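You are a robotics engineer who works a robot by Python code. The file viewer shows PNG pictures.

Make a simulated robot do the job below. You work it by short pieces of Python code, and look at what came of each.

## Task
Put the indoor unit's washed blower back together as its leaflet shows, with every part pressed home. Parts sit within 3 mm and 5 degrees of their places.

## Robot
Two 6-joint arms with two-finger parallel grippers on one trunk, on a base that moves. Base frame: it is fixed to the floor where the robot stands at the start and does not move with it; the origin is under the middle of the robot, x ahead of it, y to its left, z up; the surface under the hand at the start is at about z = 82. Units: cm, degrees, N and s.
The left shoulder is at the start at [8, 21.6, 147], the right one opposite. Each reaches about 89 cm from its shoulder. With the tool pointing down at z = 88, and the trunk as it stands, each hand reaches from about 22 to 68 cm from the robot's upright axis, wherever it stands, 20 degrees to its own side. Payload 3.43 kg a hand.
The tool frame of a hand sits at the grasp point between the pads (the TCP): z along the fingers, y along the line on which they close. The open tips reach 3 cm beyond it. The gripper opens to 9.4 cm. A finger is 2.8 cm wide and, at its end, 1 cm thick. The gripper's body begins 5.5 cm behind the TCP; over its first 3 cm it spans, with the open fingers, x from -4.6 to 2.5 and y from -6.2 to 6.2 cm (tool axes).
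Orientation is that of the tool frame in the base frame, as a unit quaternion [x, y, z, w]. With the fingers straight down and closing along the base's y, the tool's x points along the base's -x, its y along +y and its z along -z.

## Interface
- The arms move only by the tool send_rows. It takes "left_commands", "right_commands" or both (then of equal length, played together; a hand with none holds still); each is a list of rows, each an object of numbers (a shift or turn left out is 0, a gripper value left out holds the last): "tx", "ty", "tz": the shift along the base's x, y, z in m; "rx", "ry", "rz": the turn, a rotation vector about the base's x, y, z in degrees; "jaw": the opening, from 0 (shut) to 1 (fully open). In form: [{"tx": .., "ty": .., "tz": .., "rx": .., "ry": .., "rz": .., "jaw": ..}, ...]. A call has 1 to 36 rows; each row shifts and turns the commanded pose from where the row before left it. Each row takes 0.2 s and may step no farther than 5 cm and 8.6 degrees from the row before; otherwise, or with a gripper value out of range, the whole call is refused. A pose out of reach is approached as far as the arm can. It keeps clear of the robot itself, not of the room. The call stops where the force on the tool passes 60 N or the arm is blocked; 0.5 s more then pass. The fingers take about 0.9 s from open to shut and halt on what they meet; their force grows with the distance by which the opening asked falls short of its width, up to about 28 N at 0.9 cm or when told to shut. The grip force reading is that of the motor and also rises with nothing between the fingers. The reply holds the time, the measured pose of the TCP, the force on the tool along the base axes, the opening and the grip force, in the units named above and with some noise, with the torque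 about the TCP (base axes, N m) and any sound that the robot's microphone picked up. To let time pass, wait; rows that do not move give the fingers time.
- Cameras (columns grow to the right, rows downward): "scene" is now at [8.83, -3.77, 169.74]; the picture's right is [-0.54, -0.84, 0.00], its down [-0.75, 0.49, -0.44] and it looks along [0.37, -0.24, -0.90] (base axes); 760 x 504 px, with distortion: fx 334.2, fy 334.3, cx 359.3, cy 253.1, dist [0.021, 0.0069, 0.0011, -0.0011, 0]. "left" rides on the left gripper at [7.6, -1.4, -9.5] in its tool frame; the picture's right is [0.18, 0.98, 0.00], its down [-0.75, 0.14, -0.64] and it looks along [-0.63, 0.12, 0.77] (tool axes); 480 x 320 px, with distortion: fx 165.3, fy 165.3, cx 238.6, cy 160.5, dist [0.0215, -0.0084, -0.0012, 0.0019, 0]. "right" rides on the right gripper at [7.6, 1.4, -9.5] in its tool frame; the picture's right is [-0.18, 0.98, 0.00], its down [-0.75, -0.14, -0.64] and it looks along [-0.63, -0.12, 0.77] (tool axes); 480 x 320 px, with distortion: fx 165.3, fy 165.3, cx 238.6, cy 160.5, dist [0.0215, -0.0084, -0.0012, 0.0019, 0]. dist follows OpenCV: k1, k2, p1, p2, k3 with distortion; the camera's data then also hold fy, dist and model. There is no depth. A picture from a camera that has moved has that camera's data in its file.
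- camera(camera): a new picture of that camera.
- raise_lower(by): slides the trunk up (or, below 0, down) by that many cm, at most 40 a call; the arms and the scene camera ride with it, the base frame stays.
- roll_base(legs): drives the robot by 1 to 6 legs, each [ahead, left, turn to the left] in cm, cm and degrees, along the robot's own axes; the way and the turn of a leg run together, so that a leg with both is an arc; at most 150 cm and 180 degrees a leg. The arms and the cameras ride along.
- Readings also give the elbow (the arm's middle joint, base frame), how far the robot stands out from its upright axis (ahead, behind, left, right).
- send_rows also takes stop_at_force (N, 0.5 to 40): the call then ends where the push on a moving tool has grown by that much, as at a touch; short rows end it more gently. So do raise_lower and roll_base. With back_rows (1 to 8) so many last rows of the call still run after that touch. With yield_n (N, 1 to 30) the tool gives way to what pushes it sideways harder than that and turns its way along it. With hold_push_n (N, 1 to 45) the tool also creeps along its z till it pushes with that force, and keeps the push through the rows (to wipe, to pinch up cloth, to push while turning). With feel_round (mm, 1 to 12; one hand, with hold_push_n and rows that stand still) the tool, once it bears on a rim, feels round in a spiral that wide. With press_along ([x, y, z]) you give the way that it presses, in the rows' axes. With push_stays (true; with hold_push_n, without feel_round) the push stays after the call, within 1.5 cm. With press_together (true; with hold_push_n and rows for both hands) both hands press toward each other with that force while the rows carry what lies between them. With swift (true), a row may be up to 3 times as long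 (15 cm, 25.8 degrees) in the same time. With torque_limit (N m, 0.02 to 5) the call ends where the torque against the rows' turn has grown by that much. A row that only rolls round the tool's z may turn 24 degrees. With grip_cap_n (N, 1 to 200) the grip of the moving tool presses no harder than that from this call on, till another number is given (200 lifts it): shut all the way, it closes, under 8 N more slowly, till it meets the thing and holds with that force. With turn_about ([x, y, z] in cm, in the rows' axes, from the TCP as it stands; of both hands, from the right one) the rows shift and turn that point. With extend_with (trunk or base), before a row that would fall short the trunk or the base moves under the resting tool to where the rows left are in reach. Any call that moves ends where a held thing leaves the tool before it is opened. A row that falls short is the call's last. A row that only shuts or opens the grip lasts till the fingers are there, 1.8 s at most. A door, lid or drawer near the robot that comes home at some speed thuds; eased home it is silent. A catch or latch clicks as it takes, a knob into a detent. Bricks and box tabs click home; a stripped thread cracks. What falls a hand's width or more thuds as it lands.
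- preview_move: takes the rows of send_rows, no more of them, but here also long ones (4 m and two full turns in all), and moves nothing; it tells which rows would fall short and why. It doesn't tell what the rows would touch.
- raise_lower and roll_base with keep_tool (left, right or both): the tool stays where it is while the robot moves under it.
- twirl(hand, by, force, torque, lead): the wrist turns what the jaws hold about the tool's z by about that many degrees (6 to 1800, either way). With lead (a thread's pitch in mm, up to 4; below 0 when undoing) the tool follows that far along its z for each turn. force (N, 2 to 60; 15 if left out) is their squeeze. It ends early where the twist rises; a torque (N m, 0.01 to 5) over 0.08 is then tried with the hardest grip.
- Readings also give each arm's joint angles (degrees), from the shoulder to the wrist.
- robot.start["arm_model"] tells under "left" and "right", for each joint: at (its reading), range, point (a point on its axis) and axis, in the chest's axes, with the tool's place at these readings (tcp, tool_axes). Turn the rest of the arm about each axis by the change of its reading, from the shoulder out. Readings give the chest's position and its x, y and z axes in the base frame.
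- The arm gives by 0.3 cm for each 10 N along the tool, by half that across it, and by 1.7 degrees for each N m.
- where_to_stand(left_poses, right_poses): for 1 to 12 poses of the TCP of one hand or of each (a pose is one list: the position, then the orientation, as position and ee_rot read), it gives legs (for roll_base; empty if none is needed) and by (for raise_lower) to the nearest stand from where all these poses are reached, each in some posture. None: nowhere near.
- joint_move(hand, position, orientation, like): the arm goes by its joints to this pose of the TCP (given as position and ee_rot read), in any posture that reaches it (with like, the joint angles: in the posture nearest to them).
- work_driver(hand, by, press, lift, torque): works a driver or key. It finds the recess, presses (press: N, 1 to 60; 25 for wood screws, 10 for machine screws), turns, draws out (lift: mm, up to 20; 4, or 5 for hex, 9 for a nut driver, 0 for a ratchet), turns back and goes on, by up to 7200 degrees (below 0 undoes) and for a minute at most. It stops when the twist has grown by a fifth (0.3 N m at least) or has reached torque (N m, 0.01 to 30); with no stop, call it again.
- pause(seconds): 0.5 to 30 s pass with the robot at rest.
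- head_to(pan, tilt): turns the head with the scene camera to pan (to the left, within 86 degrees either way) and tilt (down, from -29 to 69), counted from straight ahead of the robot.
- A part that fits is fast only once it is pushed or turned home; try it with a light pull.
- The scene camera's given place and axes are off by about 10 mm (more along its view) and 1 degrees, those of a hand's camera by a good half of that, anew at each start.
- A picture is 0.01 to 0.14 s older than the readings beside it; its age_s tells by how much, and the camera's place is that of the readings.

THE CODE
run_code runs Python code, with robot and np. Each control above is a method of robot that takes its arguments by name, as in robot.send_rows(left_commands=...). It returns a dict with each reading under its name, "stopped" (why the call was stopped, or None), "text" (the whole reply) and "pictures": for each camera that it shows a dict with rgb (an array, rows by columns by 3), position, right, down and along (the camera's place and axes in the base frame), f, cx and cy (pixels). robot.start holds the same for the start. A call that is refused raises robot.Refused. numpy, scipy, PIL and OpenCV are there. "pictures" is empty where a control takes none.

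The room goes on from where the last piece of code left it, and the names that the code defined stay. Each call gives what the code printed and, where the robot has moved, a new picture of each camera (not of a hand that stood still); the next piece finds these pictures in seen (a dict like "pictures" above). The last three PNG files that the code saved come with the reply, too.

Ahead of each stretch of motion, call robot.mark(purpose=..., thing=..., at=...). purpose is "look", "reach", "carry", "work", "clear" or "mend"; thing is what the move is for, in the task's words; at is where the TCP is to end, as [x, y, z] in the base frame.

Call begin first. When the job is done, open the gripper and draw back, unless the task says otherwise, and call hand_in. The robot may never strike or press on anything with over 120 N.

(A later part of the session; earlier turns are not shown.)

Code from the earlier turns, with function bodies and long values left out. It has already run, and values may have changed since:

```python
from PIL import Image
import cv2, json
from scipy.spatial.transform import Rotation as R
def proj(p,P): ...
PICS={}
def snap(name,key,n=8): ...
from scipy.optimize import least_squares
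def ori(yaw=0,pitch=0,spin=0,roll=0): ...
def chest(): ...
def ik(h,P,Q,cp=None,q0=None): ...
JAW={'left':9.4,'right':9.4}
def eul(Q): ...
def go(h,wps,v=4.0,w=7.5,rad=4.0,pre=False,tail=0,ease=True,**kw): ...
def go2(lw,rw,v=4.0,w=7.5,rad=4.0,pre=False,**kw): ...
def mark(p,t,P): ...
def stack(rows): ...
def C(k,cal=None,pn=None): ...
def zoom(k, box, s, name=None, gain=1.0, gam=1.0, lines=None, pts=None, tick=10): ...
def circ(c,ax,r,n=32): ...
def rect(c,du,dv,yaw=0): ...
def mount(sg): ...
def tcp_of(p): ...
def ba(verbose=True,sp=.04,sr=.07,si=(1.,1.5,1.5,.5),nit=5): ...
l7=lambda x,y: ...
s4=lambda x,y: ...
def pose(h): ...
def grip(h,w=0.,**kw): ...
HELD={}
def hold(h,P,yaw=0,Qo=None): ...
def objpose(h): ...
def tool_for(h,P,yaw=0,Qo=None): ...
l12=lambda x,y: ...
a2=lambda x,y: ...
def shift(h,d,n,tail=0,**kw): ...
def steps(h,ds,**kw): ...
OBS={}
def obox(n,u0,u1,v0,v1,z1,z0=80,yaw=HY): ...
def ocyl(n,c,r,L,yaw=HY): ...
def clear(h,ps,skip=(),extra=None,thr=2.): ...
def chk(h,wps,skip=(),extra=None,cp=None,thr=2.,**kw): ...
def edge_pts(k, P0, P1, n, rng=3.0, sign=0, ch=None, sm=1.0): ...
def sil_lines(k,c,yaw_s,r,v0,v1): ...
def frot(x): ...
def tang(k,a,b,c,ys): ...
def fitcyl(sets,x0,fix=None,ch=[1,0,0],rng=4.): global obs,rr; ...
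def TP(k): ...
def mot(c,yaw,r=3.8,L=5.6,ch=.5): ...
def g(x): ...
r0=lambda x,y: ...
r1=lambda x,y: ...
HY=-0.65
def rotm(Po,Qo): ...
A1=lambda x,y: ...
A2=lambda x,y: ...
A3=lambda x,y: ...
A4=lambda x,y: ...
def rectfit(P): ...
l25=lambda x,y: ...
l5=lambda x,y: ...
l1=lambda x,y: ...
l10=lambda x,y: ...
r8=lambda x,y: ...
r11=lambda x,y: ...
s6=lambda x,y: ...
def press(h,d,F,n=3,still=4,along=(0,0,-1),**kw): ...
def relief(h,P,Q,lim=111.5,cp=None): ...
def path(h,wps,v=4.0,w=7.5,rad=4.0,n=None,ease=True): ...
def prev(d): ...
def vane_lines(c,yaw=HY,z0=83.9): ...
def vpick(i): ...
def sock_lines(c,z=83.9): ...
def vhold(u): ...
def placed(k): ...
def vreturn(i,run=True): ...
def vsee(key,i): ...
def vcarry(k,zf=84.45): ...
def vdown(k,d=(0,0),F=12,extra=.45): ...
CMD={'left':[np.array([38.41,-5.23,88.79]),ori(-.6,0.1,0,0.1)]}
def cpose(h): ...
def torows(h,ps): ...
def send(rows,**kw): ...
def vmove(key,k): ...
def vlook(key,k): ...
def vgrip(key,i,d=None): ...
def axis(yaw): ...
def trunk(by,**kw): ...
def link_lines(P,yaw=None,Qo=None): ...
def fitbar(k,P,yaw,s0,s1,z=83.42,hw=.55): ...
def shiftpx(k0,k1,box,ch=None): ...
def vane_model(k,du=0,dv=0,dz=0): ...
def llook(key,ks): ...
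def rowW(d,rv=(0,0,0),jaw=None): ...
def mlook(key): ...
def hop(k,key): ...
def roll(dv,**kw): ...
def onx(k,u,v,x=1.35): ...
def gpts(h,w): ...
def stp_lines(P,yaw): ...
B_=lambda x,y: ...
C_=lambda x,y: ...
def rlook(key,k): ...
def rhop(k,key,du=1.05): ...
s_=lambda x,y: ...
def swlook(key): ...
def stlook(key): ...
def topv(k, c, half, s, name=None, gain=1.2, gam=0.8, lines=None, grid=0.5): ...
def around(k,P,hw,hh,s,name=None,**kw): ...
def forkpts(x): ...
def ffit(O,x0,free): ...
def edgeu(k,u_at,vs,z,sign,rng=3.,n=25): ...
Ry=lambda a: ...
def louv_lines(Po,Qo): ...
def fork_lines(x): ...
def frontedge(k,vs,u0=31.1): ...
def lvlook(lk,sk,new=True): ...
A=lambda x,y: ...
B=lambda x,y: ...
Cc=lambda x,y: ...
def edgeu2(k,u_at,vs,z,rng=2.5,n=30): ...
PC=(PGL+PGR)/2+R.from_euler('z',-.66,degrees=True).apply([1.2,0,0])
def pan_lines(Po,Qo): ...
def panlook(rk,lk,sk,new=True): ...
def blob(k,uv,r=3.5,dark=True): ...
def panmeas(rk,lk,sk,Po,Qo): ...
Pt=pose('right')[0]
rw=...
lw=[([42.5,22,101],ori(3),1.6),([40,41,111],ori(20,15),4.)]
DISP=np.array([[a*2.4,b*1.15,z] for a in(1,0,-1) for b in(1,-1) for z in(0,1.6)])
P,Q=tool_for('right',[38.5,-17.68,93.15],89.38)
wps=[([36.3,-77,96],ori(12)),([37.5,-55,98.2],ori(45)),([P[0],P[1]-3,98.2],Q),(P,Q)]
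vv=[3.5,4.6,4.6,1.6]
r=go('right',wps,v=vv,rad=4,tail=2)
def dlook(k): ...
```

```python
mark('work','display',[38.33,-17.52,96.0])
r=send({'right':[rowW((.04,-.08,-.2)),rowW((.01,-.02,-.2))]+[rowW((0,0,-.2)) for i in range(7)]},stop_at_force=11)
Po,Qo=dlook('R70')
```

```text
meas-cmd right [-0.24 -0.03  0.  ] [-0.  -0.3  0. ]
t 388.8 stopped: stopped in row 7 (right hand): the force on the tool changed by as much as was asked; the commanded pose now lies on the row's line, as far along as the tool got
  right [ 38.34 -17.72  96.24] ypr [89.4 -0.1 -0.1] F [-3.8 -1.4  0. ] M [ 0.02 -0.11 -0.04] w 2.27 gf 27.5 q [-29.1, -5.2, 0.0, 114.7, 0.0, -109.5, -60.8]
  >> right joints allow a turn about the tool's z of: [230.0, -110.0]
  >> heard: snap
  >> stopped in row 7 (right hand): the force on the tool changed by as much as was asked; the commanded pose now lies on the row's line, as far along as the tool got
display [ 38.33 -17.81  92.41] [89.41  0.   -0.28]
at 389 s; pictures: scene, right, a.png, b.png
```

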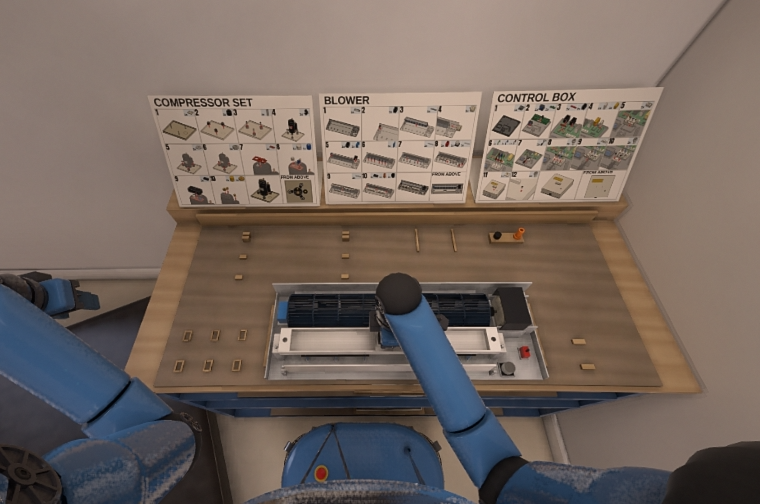

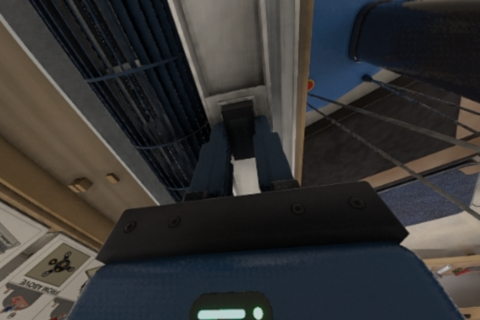

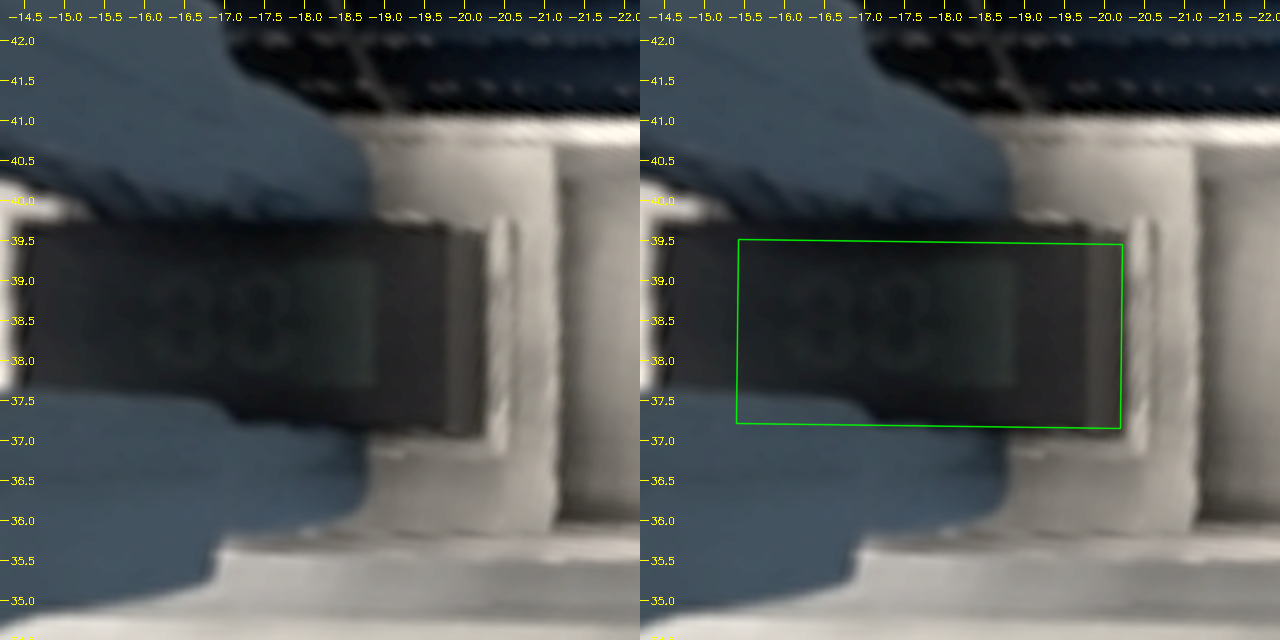

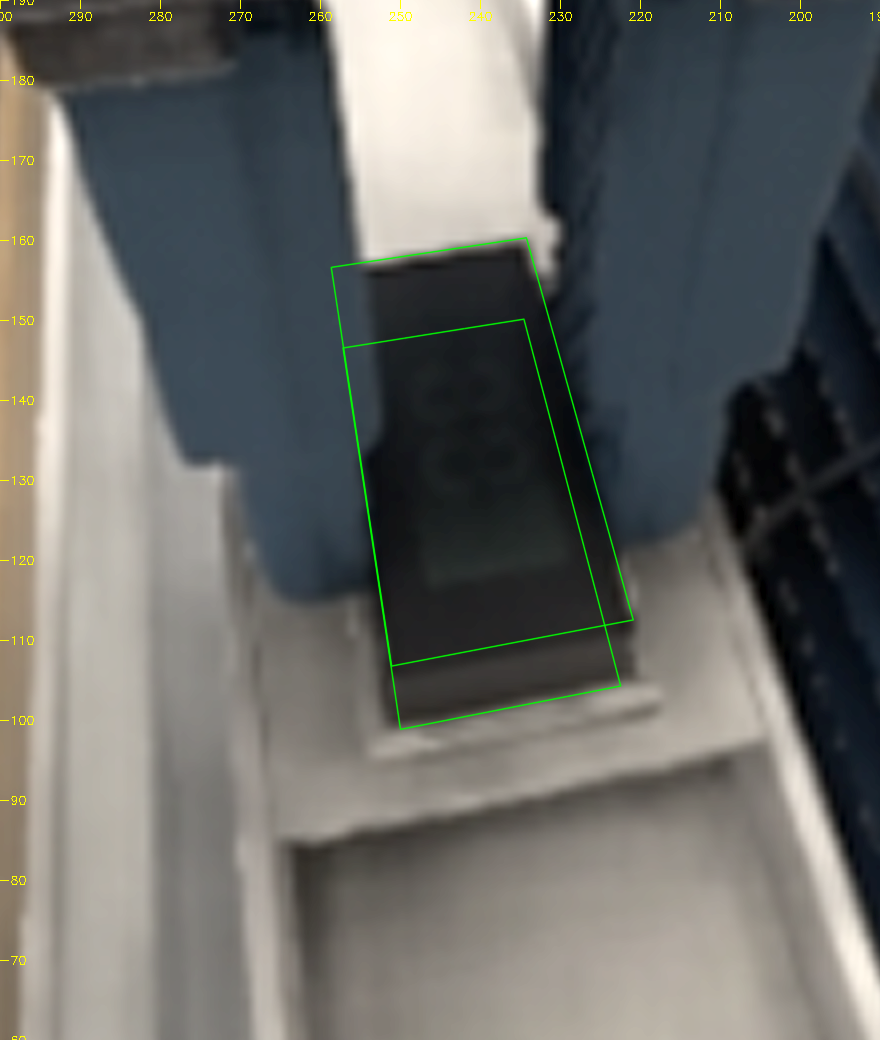

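```python
F=np.array([71,-55,85.5]); out=[]
for k in PICS:
    p=C(k); uv=proj(p,F)[0]; d=p['position']-F
    if k[0] in 'LR' and 10<uv[0]<470 and 5<uv[1]<230 and np.linalg.norm(d)<42: out.append((round(float(np.linalg.norm(d)),1),k,d.round().tolist()))
out.sort(); print(out)
ks=[k for d,k,_ in out][:12]
im=[around(k,F,45,45,3.32,'d'+k,gain=1.6,gam=.7,tick=20) for k in ks]
for x,k in zip(im,ks): cv2.putText(x,k,(200,280),0,.7,(255,0,0),2)
while len(im)%4: im.append(im[-1]*0)
Image.fromarray(stack([im[i:i+4] for i in range(0,len(im),4)])).save('a.png')
```

```text
[(23.7, 'L8', [-13.0, 18.0, 9.0]), (26.4, 'R59', [-11.0, 12.0, 21.0]), (27.8, 'L7', [-14.0, 18.0, 16.0]), (34.5, 'R58', [-11.0, 13.0, 30.0]), (35.5, 'L27', [6.0, 32.0, 14.0]), (36.4, 'L6', [-14.0, 18.0, 28.0]), (36.6, 'L26', [6.0, 32.0, 17.0]), (37.3, 'L32', [-32.0, 5.0, 19.0]), (37.5, 'R12', [-32.0, 5.0, 18.0]), (37.6, 'L30', [-32.0, 5.0, 20.0]), (37.6, 'L31', [-32.0, 5.0, 20.0]), (37.7, 'R13', [-32.0, 7.0, 18.0]), (37.7, 'R60', [-11.0, 13.0, 34.0]), (37.7, 'R61', [-11.0, 13.0, 34.0]), (38.0, 'L29', [-32.0, 5.0, 20.0]), (38.0, 'R14', [-33.0, 7.0, 18.0]), (38.1, 'L5', [-18.0, 18.0, 29.0]), (38.2, 'R17', [-32.0, 8.0, 18.0]), (38.3, 'R15', [-32.0, 9.0, 18.0]), (38.3, 'R16', [-32.0, 9.0, 18.0]), (38.4, 'R18', [-32.0, 9.0, 18.0]), (39.8, 'R11', [-32.0, 6.0, 23.0]), (40.1, 'L28', [-32.0, 6.0, 24.0])]
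at 389 s; pictures: a.png
```

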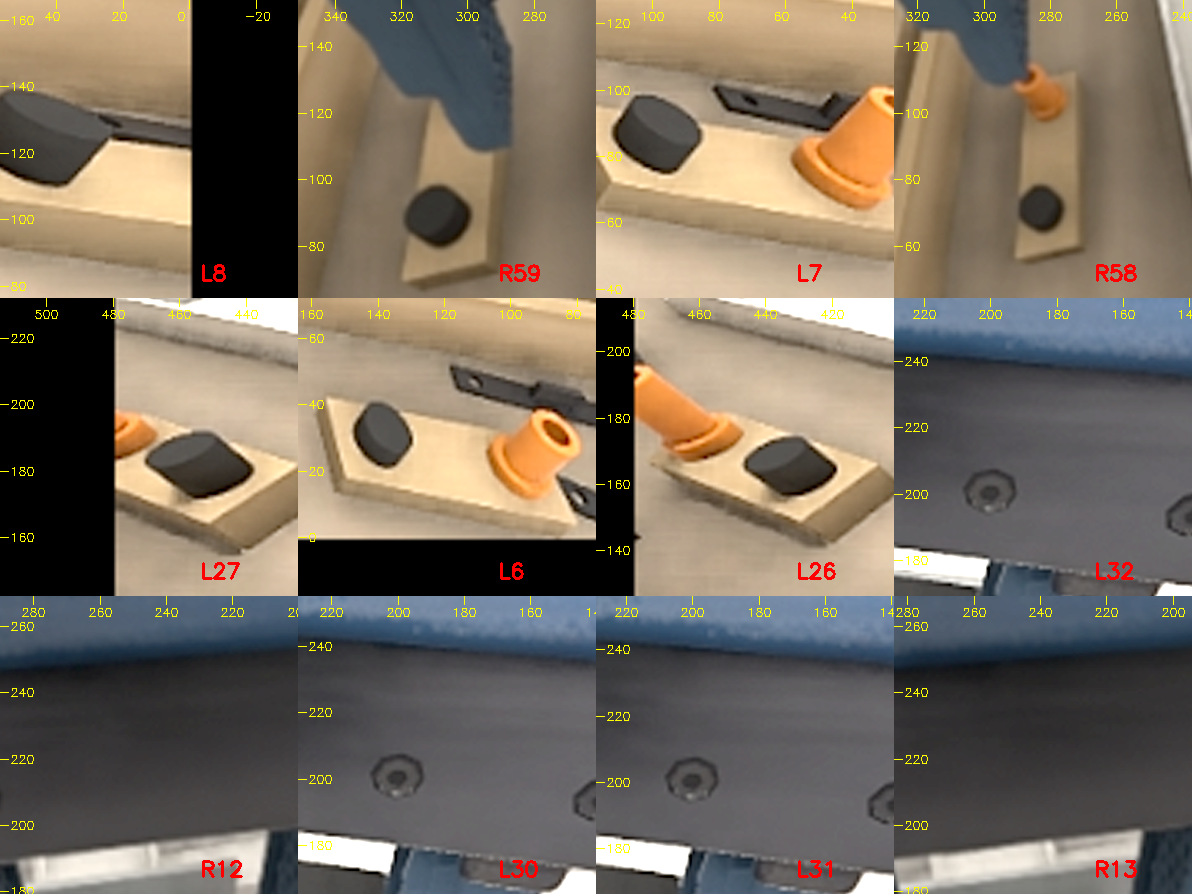

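```python
def cyl_lines(c,r,z0,z1): return [circ([c[0],c[1],z],[0,0,1],r,24) for z in(z0,z1)]
def sil(k,c,parts):
    # outline of stacked cylinders as list of convex polygons in pixels
    out=[]
    for r,z0,z1 in parts:
        a=np.linspace(0,2*np.pi,40,endpoint=False); X=np.vstack([np.c_[c[0]+r*np.cos(a),c[1]+r*np.sin(a),np.full(40,z)] for z in(z0,z1)])
        out.append(cv2.convexHull(proj(C(k),X).astype(np.float32)))
    return out
def contour(k,c,hw,kind):
    uv=proj(C(k),c)[0]; s=6; x0,y0=int(max(uv[0]-hw,0)),int(max(uv[1]-hw,0)); im=C(k)['rgb'][y0:int(uv[1]+hw),x0:int(uv[0]+hw)].astype(np.float32)
    im=cv2.resize(im,None,fx=s,fy=s,interpolation=cv2.INTER_CUBIC); cx,cy=int((uv[0]-x0)*s),int((uv[1]-y0)*s)
    f=im[...,0] if kind=='k' else -(im[...,0]-im[...,1])/(im[...,0]+10)
    fin=np.median(f[cy-8:cy+8,cx-8:cx+8]); fo=np.percentile(f,70 if kind=='k' else 60)
    m=(f<(fin+fo)/2).astype(np.uint8); cs,_=cv2.findContours(m,cv2.RETR_EXTERNAL,cv2.CHAIN_APPROX_NONE)
    cc=max(cs,key=lambda q:cv2.pointPolygonTest(q,(cx,cy),True))[::6,0].astype(float)
    g=(cc[:,0]>3)&(cc[:,1]>3)&(cc[:,0]<m.shape[1]-4)&(cc[:,1]<m.shape[0]-4)
    return (cc[g]+.5)/s-.5+[x0,y0]
def cylfit(CT,x0,mk,free=None):
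    free=list(range(len(x0))) if free is None else free
    def f(y):
        x=np.array(x0,float); x[free]=y; r=[]
        for k,pts in CT.items():
            H=sil(k,x[:2],mk(x)); r+=[max(cv2.pointPolygonTest(h,(float(p[0]),float(p[1])),True) for h in H) for p in pts]
        return np.array(r)
    s=least_squares(f,np.array(x0,float)[free],loss='cauchy',f_scale=.5,diff_step=None,x_scale=1,jac=lambda y:np.array([(f(y+d)-f(y-d))/.02 for d in np.eye(len(y))*.01]).T)
    x=np.array(x0,float); x[free]=s.x; print(x.round(2),'med res',np.median(np.abs(s.fun)).round(2)); return x
CP={k:contour(k,[71.2,-51.8,85.5],22,'k') for k in('R59','L7','R58','L27','L6','L26','R60')}
PLG=cylfit(CP,[71.2,-51.8,1.,84.7,86.],lambda x:[(x[2],x[3],x[4])])
CS={k:contour(k,[71.1,-58.1,86],30,'o') for k in('L7','L6','L5','R60','R61','L26')}
SPG=cylfit(CS,[71.1,-58.1,1.2,PLG[3],85.2,.8,88.2],lambda x:[(x[2],x[3],x[4]),(x[5],x[4],x[6])])
L=cyl_lines(PLG,*PLG[2:5])+cyl_lines(SPG,*SPG[2:5])+cyl_lines(SPG,SPG[5],SPG[4],SPG[6])
im=[around(k,[71,-55,85.8],45,30,6.6,'d'+k,gain=1.6,gam=.7,lines=L) for k in('L7','L6','L26','R60')]
Image.fromarray(stack([im[:2],im[2:]])).save('a.png')
```

```text
[ 71.07 -52.14   0.97  84.73  86.22] med res 0.21
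[ 71.   -58.12   1.1   84.76  85.43   0.81  88.32] med res 0.24
at 389 s; pictures: a.png
```

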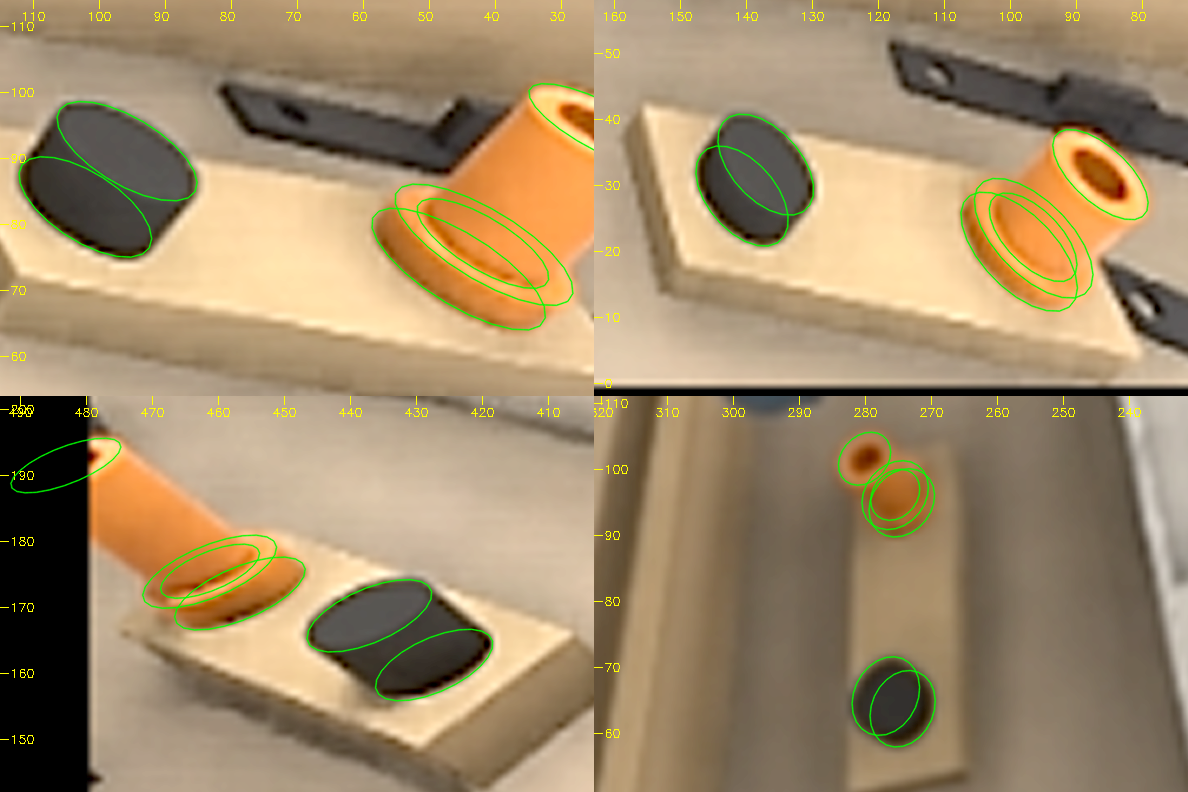

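```python
c=chest()[0]; print(c)
Rz=R.from_euler('z',-.66,degrees=True); HL=PC+Rz.apply([0,23.78,0]); HR=PC+Rz.apply([0,-23.78,0]); HL[2]=HR[2]=92.2; print(HL,HR)
def tcp_for(ax,zt,yaw,th,back=0.):
    # tip centre on the part's axis at height zt, moved ahead by `back` along the pad
    Q=ori(yaw,th); return np.array([ax[0],ax[1],zt])-3*Q.apply([0,0,1])-back*Q.apply([1,0,0]),Q
for th in(0,10,15,20,25,30):
    row=[]
    for nm,ax,zt,yaw in(('sp',SPG,85.8+1.4*np.sin(np.radians(th)),-22),('pl',PLG,85.05+1.4*np.sin(np.radians(th)),-18)):
        P,Q=tcp_for(ax,zt,yaw,th); Ts=[T for T in np.arange(120,150.5,1.) if (lambda o:o[1]<.02 and o[0][3]>30)(ik('right',P,Q,[c[0],c[1],T],[20,50,0,45,0,-80,0]))]; row.append((nm,'max',max(Ts) if Ts else None))
    for nm,ax,zt,yaw in(('spP',HL,85.8+7.45+2+1.4*np.sin(np.radians(th)),50),('plP',HR,85.05+7.45+2+1.4*np.sin(np.radians(th)),-18)):
        P,Q=tcp_for(ax,zt,yaw,th); Ts=[T for T in np.arange(120,150.5,1.) if (lambda o:o[1]<.02 and o[0][5]>-113)(ik('right',P,Q,[c[0],c[1],T],[-yaw,10,0,100,0,-100,0]))]; row.append((nm,'min',min(Ts) if Ts else None,ik('right',P,Q,[c[0],c[1],max(min(Ts),140) if Ts else 146],[-yaw,10,0,100,0,-100,0])[0].tolist()))
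    print(th,row)
```

```text
[  2.82096664 -11.15906122 146.01      ]
[38.63384026  6.07959962 92.2       ] [ 38.08600051 -41.47724502  92.2       ]
0 [('sp', 'max', np.float64(125.0)), ('pl', 'max', np.float64(131.0)), ('spP', 'min', np.float64(142.0), [-54.8, 22.3, 0.0, 90.3, 0.1, -112.7, 4.2]), ('plP', 'min', np.float64(146.0), [17.0, -9.0, 0.0, 120.8, -0.0, -111.8, 0.4])]
10 [('sp', 'max', np.float64(137.0)), ('pl', 'max', np.float64(140.0)), ('spP', 'min', np.float64(138.0), [-55.1, 17.2, 0.0, 101.7, -0.8, -109.0, 4.3]), ('plP', 'min', np.float64(140.0), [16.9, -12.1, 0.0, 134.8, -0.1, -112.8, 0.5])]
15 [('sp', 'max', np.float64(141.0)), ('pl', 'max', np.float64(143.0)), ('spP', 'min', np.float64(136.0), [-55.4, 14.1, 0.0, 105.5, -1.2, -104.7, 4.3]), ('plP', 'min', np.float64(138.0), [16.9, -15.7, 0.0, 137.2, -0.2, -106.5, 0.5])]
20 [('sp', 'max', np.float64(143.0)), ('pl', 'max', np.float64(146.0)), ('spP', 'min', np.float64(133.0), [-55.6, 11.0, 0.0, 108.9, -1.7, -100.0, 4.4]), ('plP', 'min', np.float64(135.0), [16.8, -19.6, 0.0, 139.1, -0.2, -99.5, 0.5])]
25 [('sp', 'max', np.float64(146.0)), ('pl', 'max', np.float64(148.0)), ('spP', 'min', np.float64(130.0), [-55.8, 7.8, 0.0, 111.8, -2.2, -94.8, 4.6]), ('plP', 'min', np.float64(136.0), [16.7, -23.6, 0.0, 140.4, -0.3, -91.9, 0.6])]
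30 [('sp', 'max', np.float64(147.0)), ('pl', 'max', np.float64(149.0)), ('spP', 'min', np.float64(127.0), [-56.1, 4.6, 0.0, 114.2, -2.7, -89.0, 4.9]), ('plP', 'min', np.float64(137.0), [16.7, -27.6, 0.0, 141.2, -0.4, -83.7, 0.7])]
at 389 s; pictures: none, as the robot has not moved
```

```python
OBS.pop('display'); obox('disp2',37.2,39.55,-20.15,-15.3,93.85,92); obox('block',69.3,72.8,-60.2,-50.1,84.75); obox('plug',70.1,72.05,-53.1,-51.15,86.25); obox('spigot',70.2,71.8,-58.9,-57.3,88.35)
Pg,Qg=tcp_for(SPG,86.2,-22,15); print(Pg)
Pt=pose('right')[0]
wps=[([Pt[0],Pt[1],99.],ori(85),3.3),(Pg+[0,0,9.6],Qg,3.2)]
vv=[1.6,4.6]
JAW['right']=3.3; chk('right',wps,v=vv,w=8.2,rad=2,thr=2.5); JAW['right']=0
mark('clear','display',[Pt[0],Pt[1],99.])
r=send({'right':[rowW((-.1,-.03,0)),{'jaw':3.3/9.4}]})
if 'pop' not in r['text']:
    mark('reach','spigot',Pg+[0,0,3.6])
    r=go('right',wps,v=vv,w=8.2,rad=2)
    snap('scene','S52',16); snap('right','R71')
    r=trunk(-6)
    snap('right','R72',16)
    L=cyl_lines(PLG,*PLG[2:5])+cyl_lines(SPG,*SPG[2:5])+cyl_lines(SPG,SPG[5],SPG[4],SPG[6])
    zoom('R72',(190,50,350,170),7,'a.png',gain=1.5,gam=.8,lines=L)
```

```text
[ 70.28344145 -57.83269302  89.09777748]
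right 16 rows; short: [] end q [ 22.3  43.7   0.   45.9   0.2 -74.6  -0.9] clear {'pan': (1.45, 0, 'finger'), 'rim': (0.92, 0, 'finger'), 'disp2': (0.43, 0, 'finger'), 'rotor': (2.2, 6, 'finger')}
  meas-cmd right [ 0.1   0.01 -0.05] [-0.   0.2 -0. ]
t 389.8 stopped: None
  right [ 38.58 -17.7   96.19] ypr [89.4 -0.1  0.3] F [ 0.3  0.4 -0.5] M [-0.02 -0.   -0.04] w 3.28 gf 0.0 q [-28.9, -4.9, 0.0, 114.3, 0.2, -109.7, -60.9]
  >> right joints allow a turn about the tool's z of: [230.0, -110.0]
  meas-cmd right [-0.16  0.38 -0.11] [ 0.3 -0.1 -0.1]
t 394.0 stopped: None
  right [ 70.12 -57.46  98.59] ypr [-22.2  15.    0.3] F [-0.3  0.7 -0.1] M [-0.01 -0.02 -0.02] w 3.18 gf 0.2 q [22.1, 42.5, 0.0, 48.0, 0.4, -75.4, -0.5]
  >> right joints allow a turn about the tool's z of: [170.0, -170.0]
t 395.3 stopped: None
  left [ 40.12  40.86 104.96] ypr [19.1 21.3  3.8] F [ 0.4 -0.3  0.9] M [0. 0. 0.] w 3.91 gf 0.0 q [50.7, 9.0, 0.0, 124.8, 8.1, -113.3, -25.7]
  right [ 70.3  -57.4   92.61] ypr [-22.3  15.1   0.4] F [-0.3  0.   0.6] M [ 0.   -0.01 -0.01] w 3.18 gf 0.0 q [22.1, 42.6, 0.0, 47.7, 0.4, -75.3, -0.5]
  meas-cmd left [ 0.12 -0.14 -0.04]
  meas-cmd right [ 0.01  0.43 -0.09]
chest [  2.98 -11.11 140.24]
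at 395 s; pictures: scene, right, left, a.png
```

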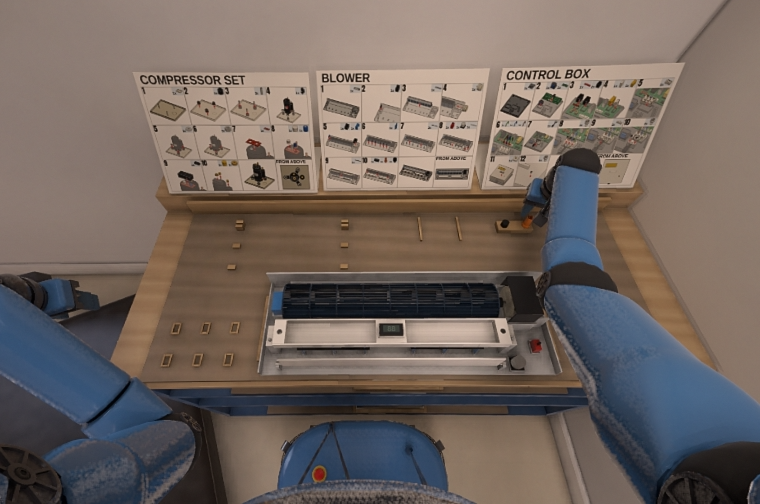

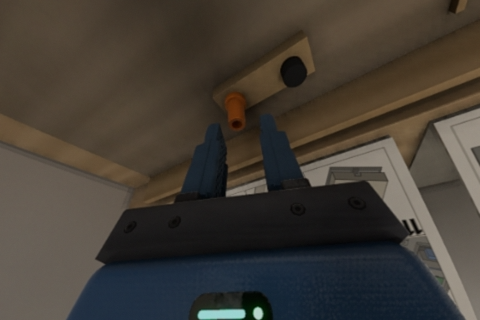

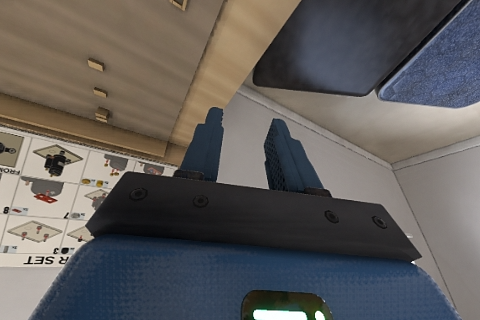

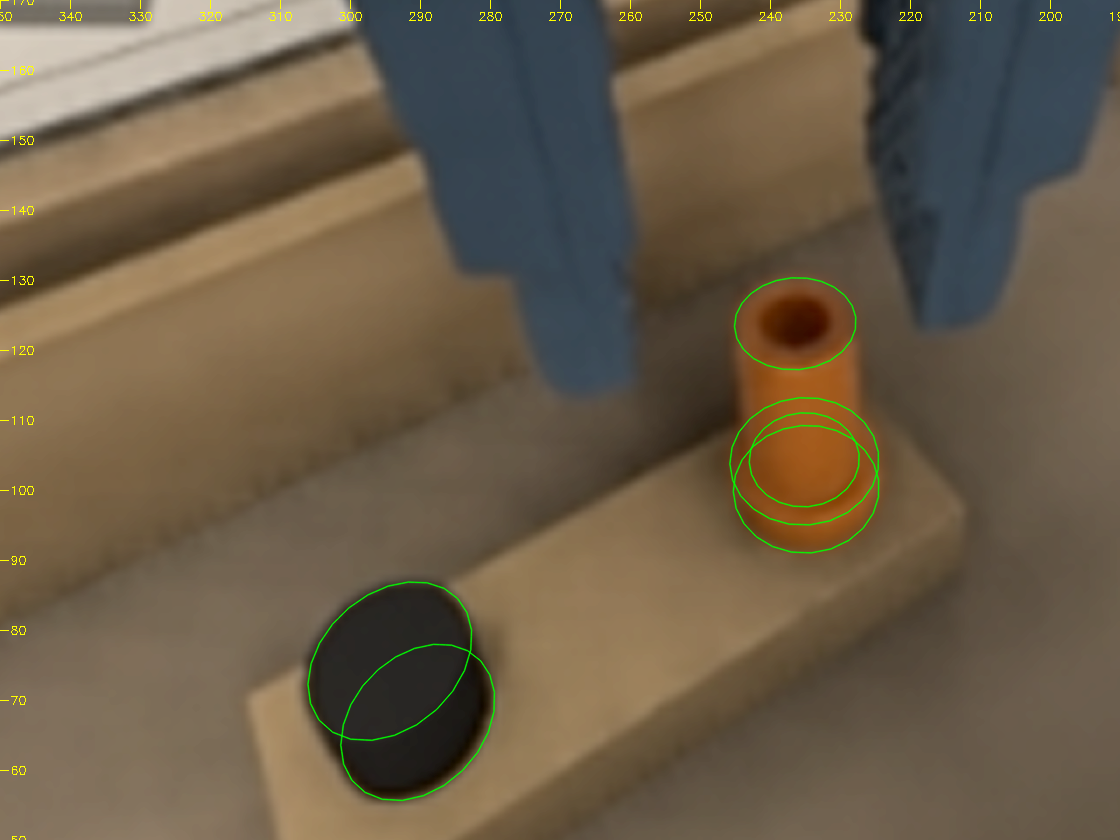

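```python
CMD['right'][0]=CMD['right'][0]+[0.02,.35,0]
mark('reach','spigot',Pg)
r=go('right',[(Pg,Qg,2.8)],v=1.3,tail=1)
print((pose('right')[0]-Pg).round(2))
r=grip('right',0)
snap('right','R73',16)
CS2={'R73':contour('R73',[SPG[0],SPG[1],85.3],16,'o')}
zoom('R73',(200,70,290,170),9,'a.png',gain=1.5,gam=.8,lines=L)
print(tcp_of(PICS['R73'])[0],eul(tcp_of(PICS['R73'])[1]))
```

```text
meas-cmd right [-0.01  0.06 -0.19] [ 0.3 -0.  -0.2]
t 396.5 stopped: None
  right [ 70.27 -57.77  88.91] ypr [-22.3  14.9   0.3] F [-0.2  0.1  0.4] M [ 0.    0.   -0.02] w 2.8 gf 0.0 q [22.4, 45.4, 0.0, 35.8, 0.6, -66.3, -0.9]
  >> right joints allow a turn about the tool's z of: [170.0, -170.0]
[-0.01  0.06 -0.19]
  meas-cmd right [-0.04  0.07 -0.23] [ 0.3 -0.  -0.2]
t 397.3 stopped: None
  right [ 70.24 -57.77  88.87] ypr [-22.3  14.9   0.3] F [-0.3 -0.9  0. ] M [ 0.05  0.02 -0.02] w 1.4 gf 28.1 q [22.4, 45.3, 0.0, 35.9, 0.6, -66.3, -0.9]
  >> right joints allow a turn about the tool's z of: [170.0, -170.0]
[ 70.24124129 -57.7660444   88.86693792] [-22.3  14.9   0.3]
at 397 s; pictures: scene, right, a.png
```

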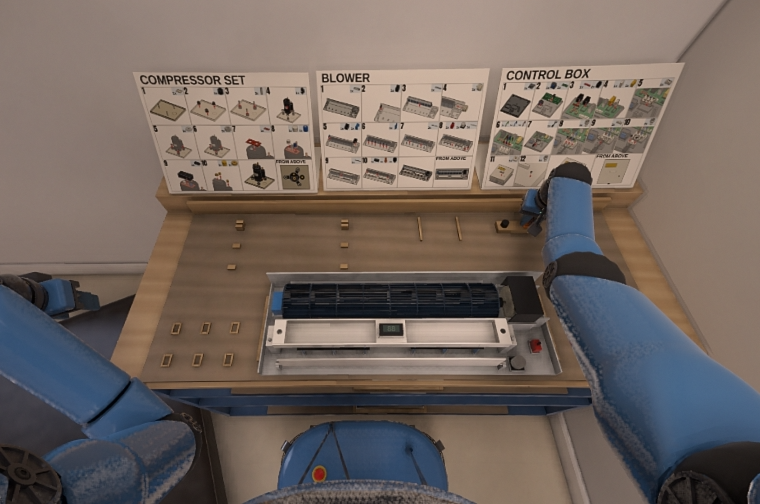

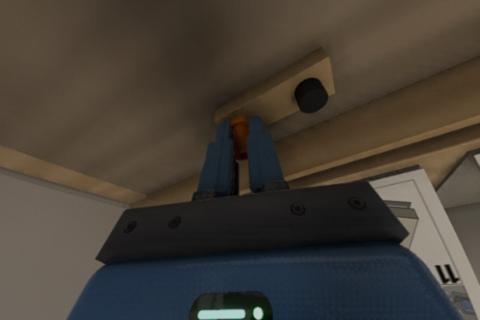

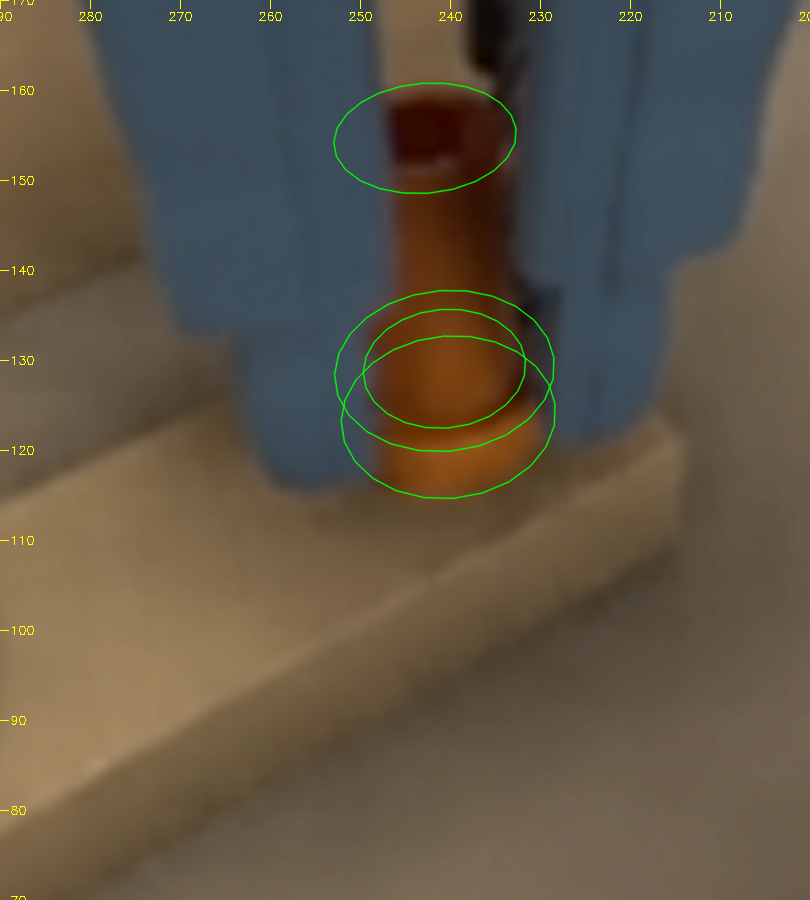

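```python
hold('right',[70.97,-58.10,84.75],-22.3)
SPX=np.vstack([circ([0,0,z],[0,0,1],r_,8) for r_,z in((.5,-1.5),(1.1,0),(1.1,.6),(.8,3.55))])
P,Q=tool_for('right',[HL[0],HL[1],94.2],50); print(P,eul(Q))
Pt,Qt=pose('right')
wps=[(Pt+[0,0,5.5],Qt),([62,-46,100.3],tool_for('right',[0,0,0],-12)[1]),([50,-22,100.5],tool_for('right',[0,0,0],18)[1]),(P+[.3,-.5,2.4],Q),(P,Q)]
vv=[2.2,4.6,4.6,4.6,1.4]
chk('right',wps,extra=SPX,v=vv,rad=2.5,thr=2.5,skip=('spigot','block'))
ps=path('right',wps,vv,rad=2.5); print([x[0].round(1).tolist() for x in ps[:5]],[eul(x[1])[1] for x in ps])
go('right',wps,v=vv,rad=2.5,pre=True)
```

```text
[38.09412689  5.4868728  98.31693792] [50.  14.9  0.3]
right 21 rows; short: [] end q [ -55.4   13.8    0.   105.3   -0.9 -104.2    4.4] clear {'table': (0.61, 0, 'held'), 'rotor': (1.49, 14, 'held'), 'pan': (0.55, 20, 'held'), 'pegL': (2.21, 20, 'held')}
[[70.2, -57.8, 90.0], [70.2, -57.8, 92.2], [69.8, -57.1, 94.3], [67.5, -53.8, 96.4], [65.1, -50.4, 98.1]] [np.float64(14.9), np.float64(14.9), np.float64(14.9), np.float64(14.9), np.float64(14.9), np.float64(14.9), np.float64(14.9), np.float64(14.9), np.float64(14.9), np.float64(14.9), np.float64(14.9), np.float64(14.9), np.float64(14.9), np.float64(14.9), np.float64(14.9), np.float64(14.9), np.float64(14.9), np.float64(14.9), np.float64(14.9), np.float64(14.9), np.float64(14.9)]
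21 every row is in reach
at 397 s; pictures: scene
```

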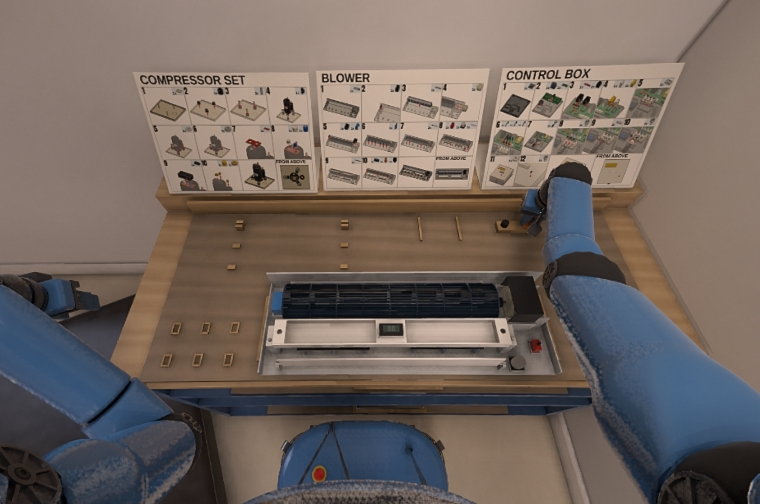

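```python
mark('carry','spigot',P)
r=go('right',wps,v=vv,rad=2.5,tail=2)
def slook(k,H,parts):
    snap('right',k,16); Pt,Qt=tcp_of(PICS[k]); t,q=HELD['right']; Po=Pt+Qt.apply(t); Qo=Qt*q; print('part',Po.round(2),(Qo.apply([0,0,1])*57.3).round(1)[:2])
    L=[Po+Qo.apply(circ([0,0,z],[0,0,1],r_,24)) for r_,z in parts]+[circ(H,[0,0,1],.58,24)]
    Image.fromarray(stack([[zoom(k,(205,75,275,165),9,'sl',gain=1.5,gam=.8),zoom(k,(205,75,275,165),9,'x',gain=1.5,gam=.8,lines=L)]])).save('a.png')
    topv(k,H,3.5,120,'b.png',gain=1.5,gam=.8,lines=[circ([Po[0],Po[1],H[2]],[0,0,1],.5,24)]); return Po,Qo
Po,Qo=slook('R74',HL,((.5,-1.2),(1.1,0),(.8,3.55)))
```

```text
meas-cmd right [ 0.02  0.52 -0.2 ] [-0.  -0.   0.1]
t 402.3 stopped: None
  right [38.12  6.01 98.12] ypr [50.2 14.9  0.3] F [ 0.4 -0.2 -0.2] M [0.01 0.02 0.02] w 1.39 gf 27.9 q [-55.7, 14.2, 0.0, 104.8, -1.0, -104.1, 4.8]
  >> right joints allow a turn about the tool's z of: [160.0, -170.0]
part [38.66  6.6  94.  ] [-0.  0.]
at 402 s; pictures: scene, right, a.png, b.png
```

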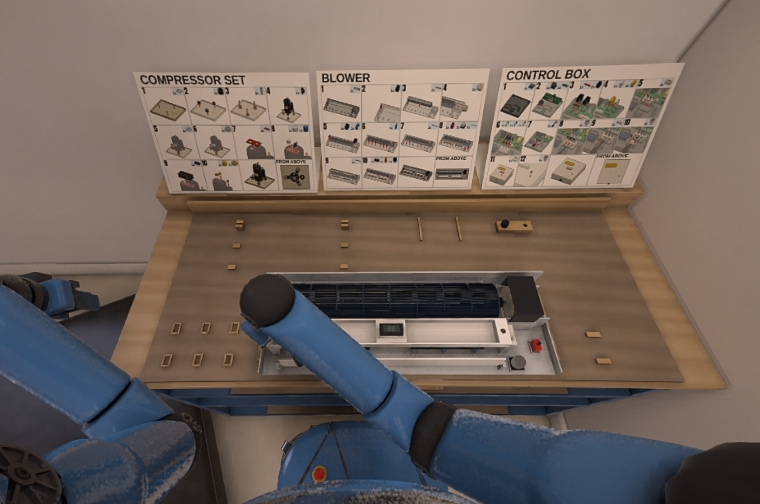

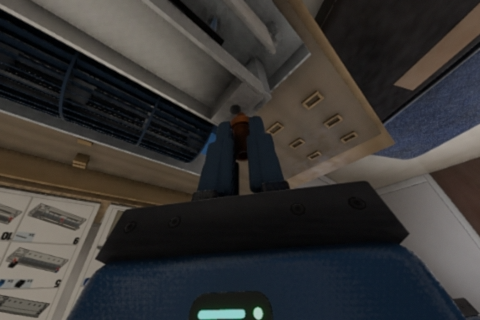

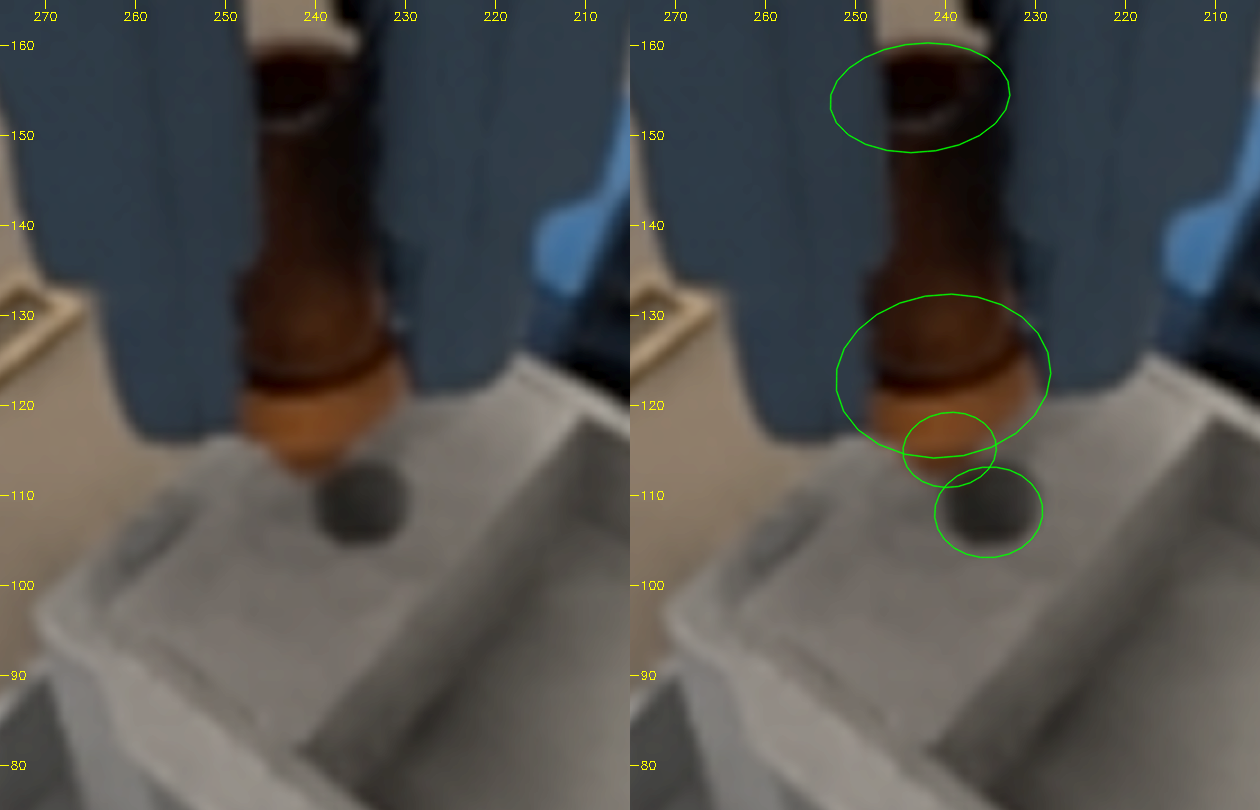

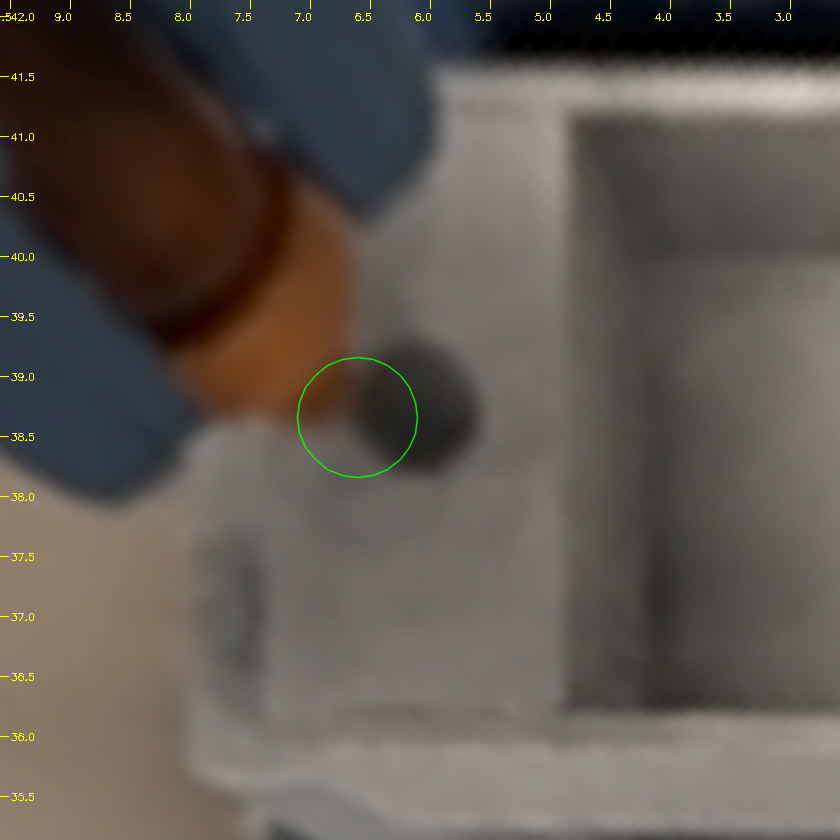

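```python
mark('carry','spigot',[38.24,5.5,97.9])
r=send({'right':[rowW((.07,-.3,-.08)),rowW((.05,-.2,-.1)),rowW((0,0,0))]})
Po,Qo=slook('R75',HL,((.5,-1.2),(1.1,0),(.8,3.55)))
```

```text
meas-cmd right [-0.08  0.34 -0.16] [-0.   0.1 -0. ]
t 403.1 stopped: None
  right [38.13  5.33 97.98] ypr [50.  14.8  0.4] F [ 0.4  0.1 -0.3] M [-0.    0.02 -0.01] w 1.39 gf 27.6 q [-55.2, 13.3, 0.0, 105.7, -0.9, -104.1, 4.3]
  >> right joints allow a turn about the tool's z of: [160.0, -170.0]
part [38.67  5.92 93.86] [0.1 0. ]
at 403 s; pictures: scene, right, a.png, b.png
```

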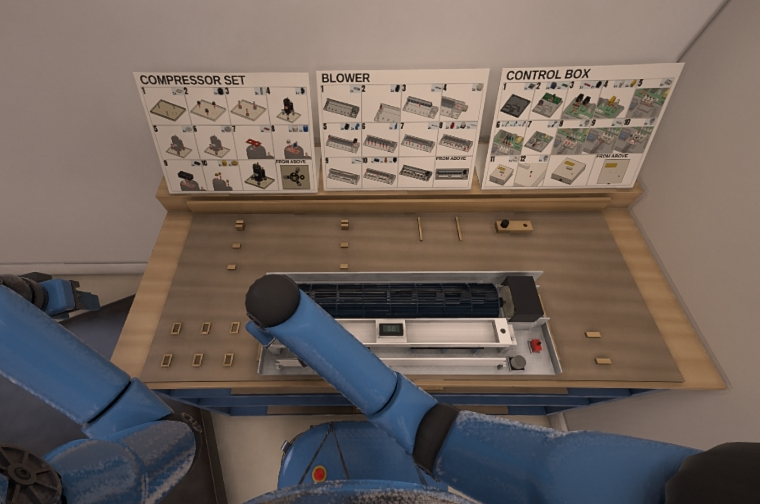

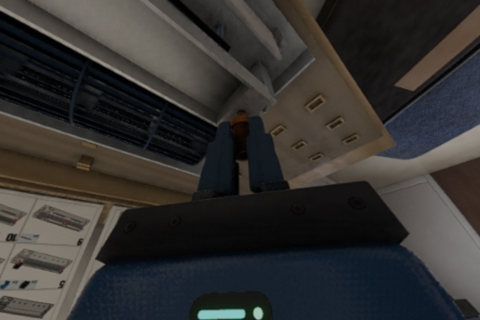

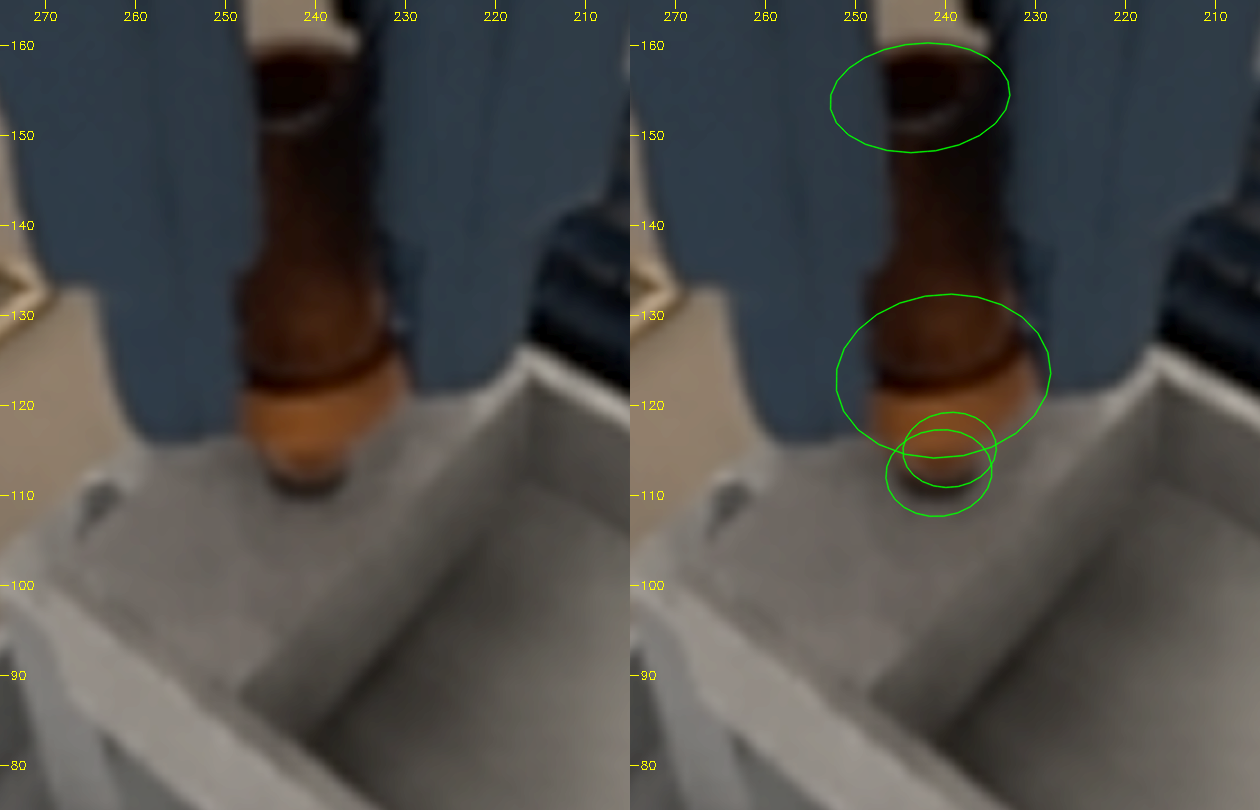

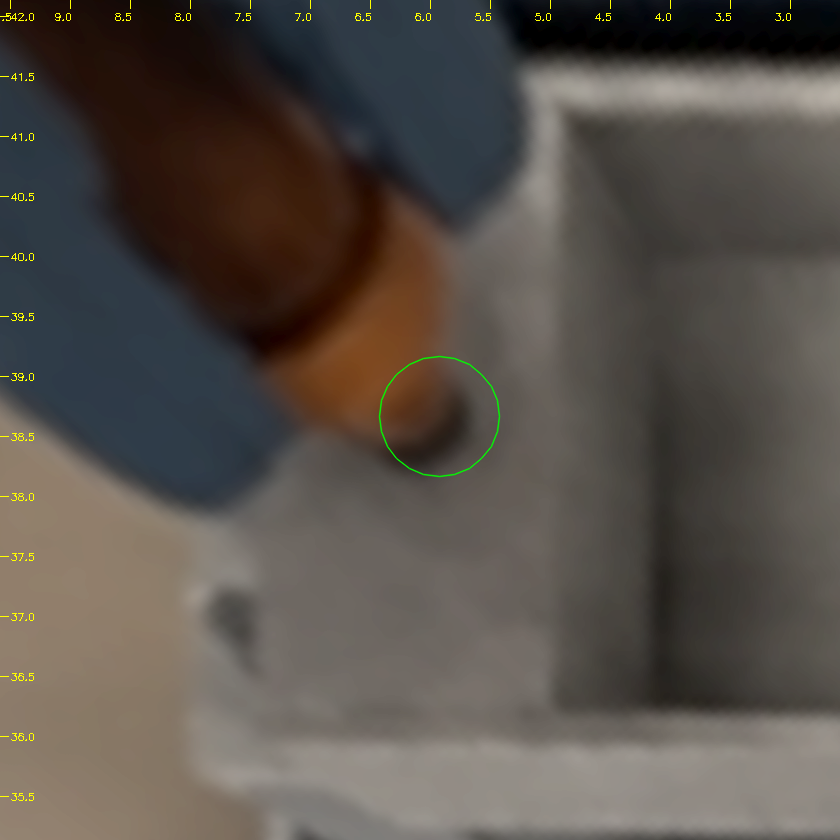

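```python
mark('work','spigot',[38.25,5.5,96.3])
r=send({'right':[rowW((.12,.16,-.05)),rowW((0,0,-.1)),rowW((0,0,-.15))]+[rowW((0,0,-.22)) for i in range(10)]},stop_at_force=10)
Po,Qo=slook('R76',HL,((.5,-1.2),(1.1,0),(.8,3.55)))
```

```text
meas-cmd right [-0.13  0.23  0.  ] [-0.1 -0.1  0.1]
t 406.1 stopped: stopped in row 12 (right hand): the force on the tool changed by as much as was asked; the commanded pose now lies on the row's line, as far along as the tool got
  right [38.2   5.38 96.5 ] ypr [50.2 14.8  0.2] F [-2.3 -0.4  1.1] M [-0.   -0.04  0.05] w 1.39 gf 27.7 q [-55.2, 12.7, 0.0, 103.6, -0.9, -101.4, 4.2]
  >> right joints allow a turn about the tool's z of: [160.0, -170.0]
  >> heard: snap
  >> stopped in row 12 (right hand): the force on the tool changed by as much as was asked; the commanded pose now lies on the row's line, as far along as the tool got
part [38.75  5.96 92.39] [-0.1  0.1]
at 406 s; pictures: scene, right, a.png, b.png
```

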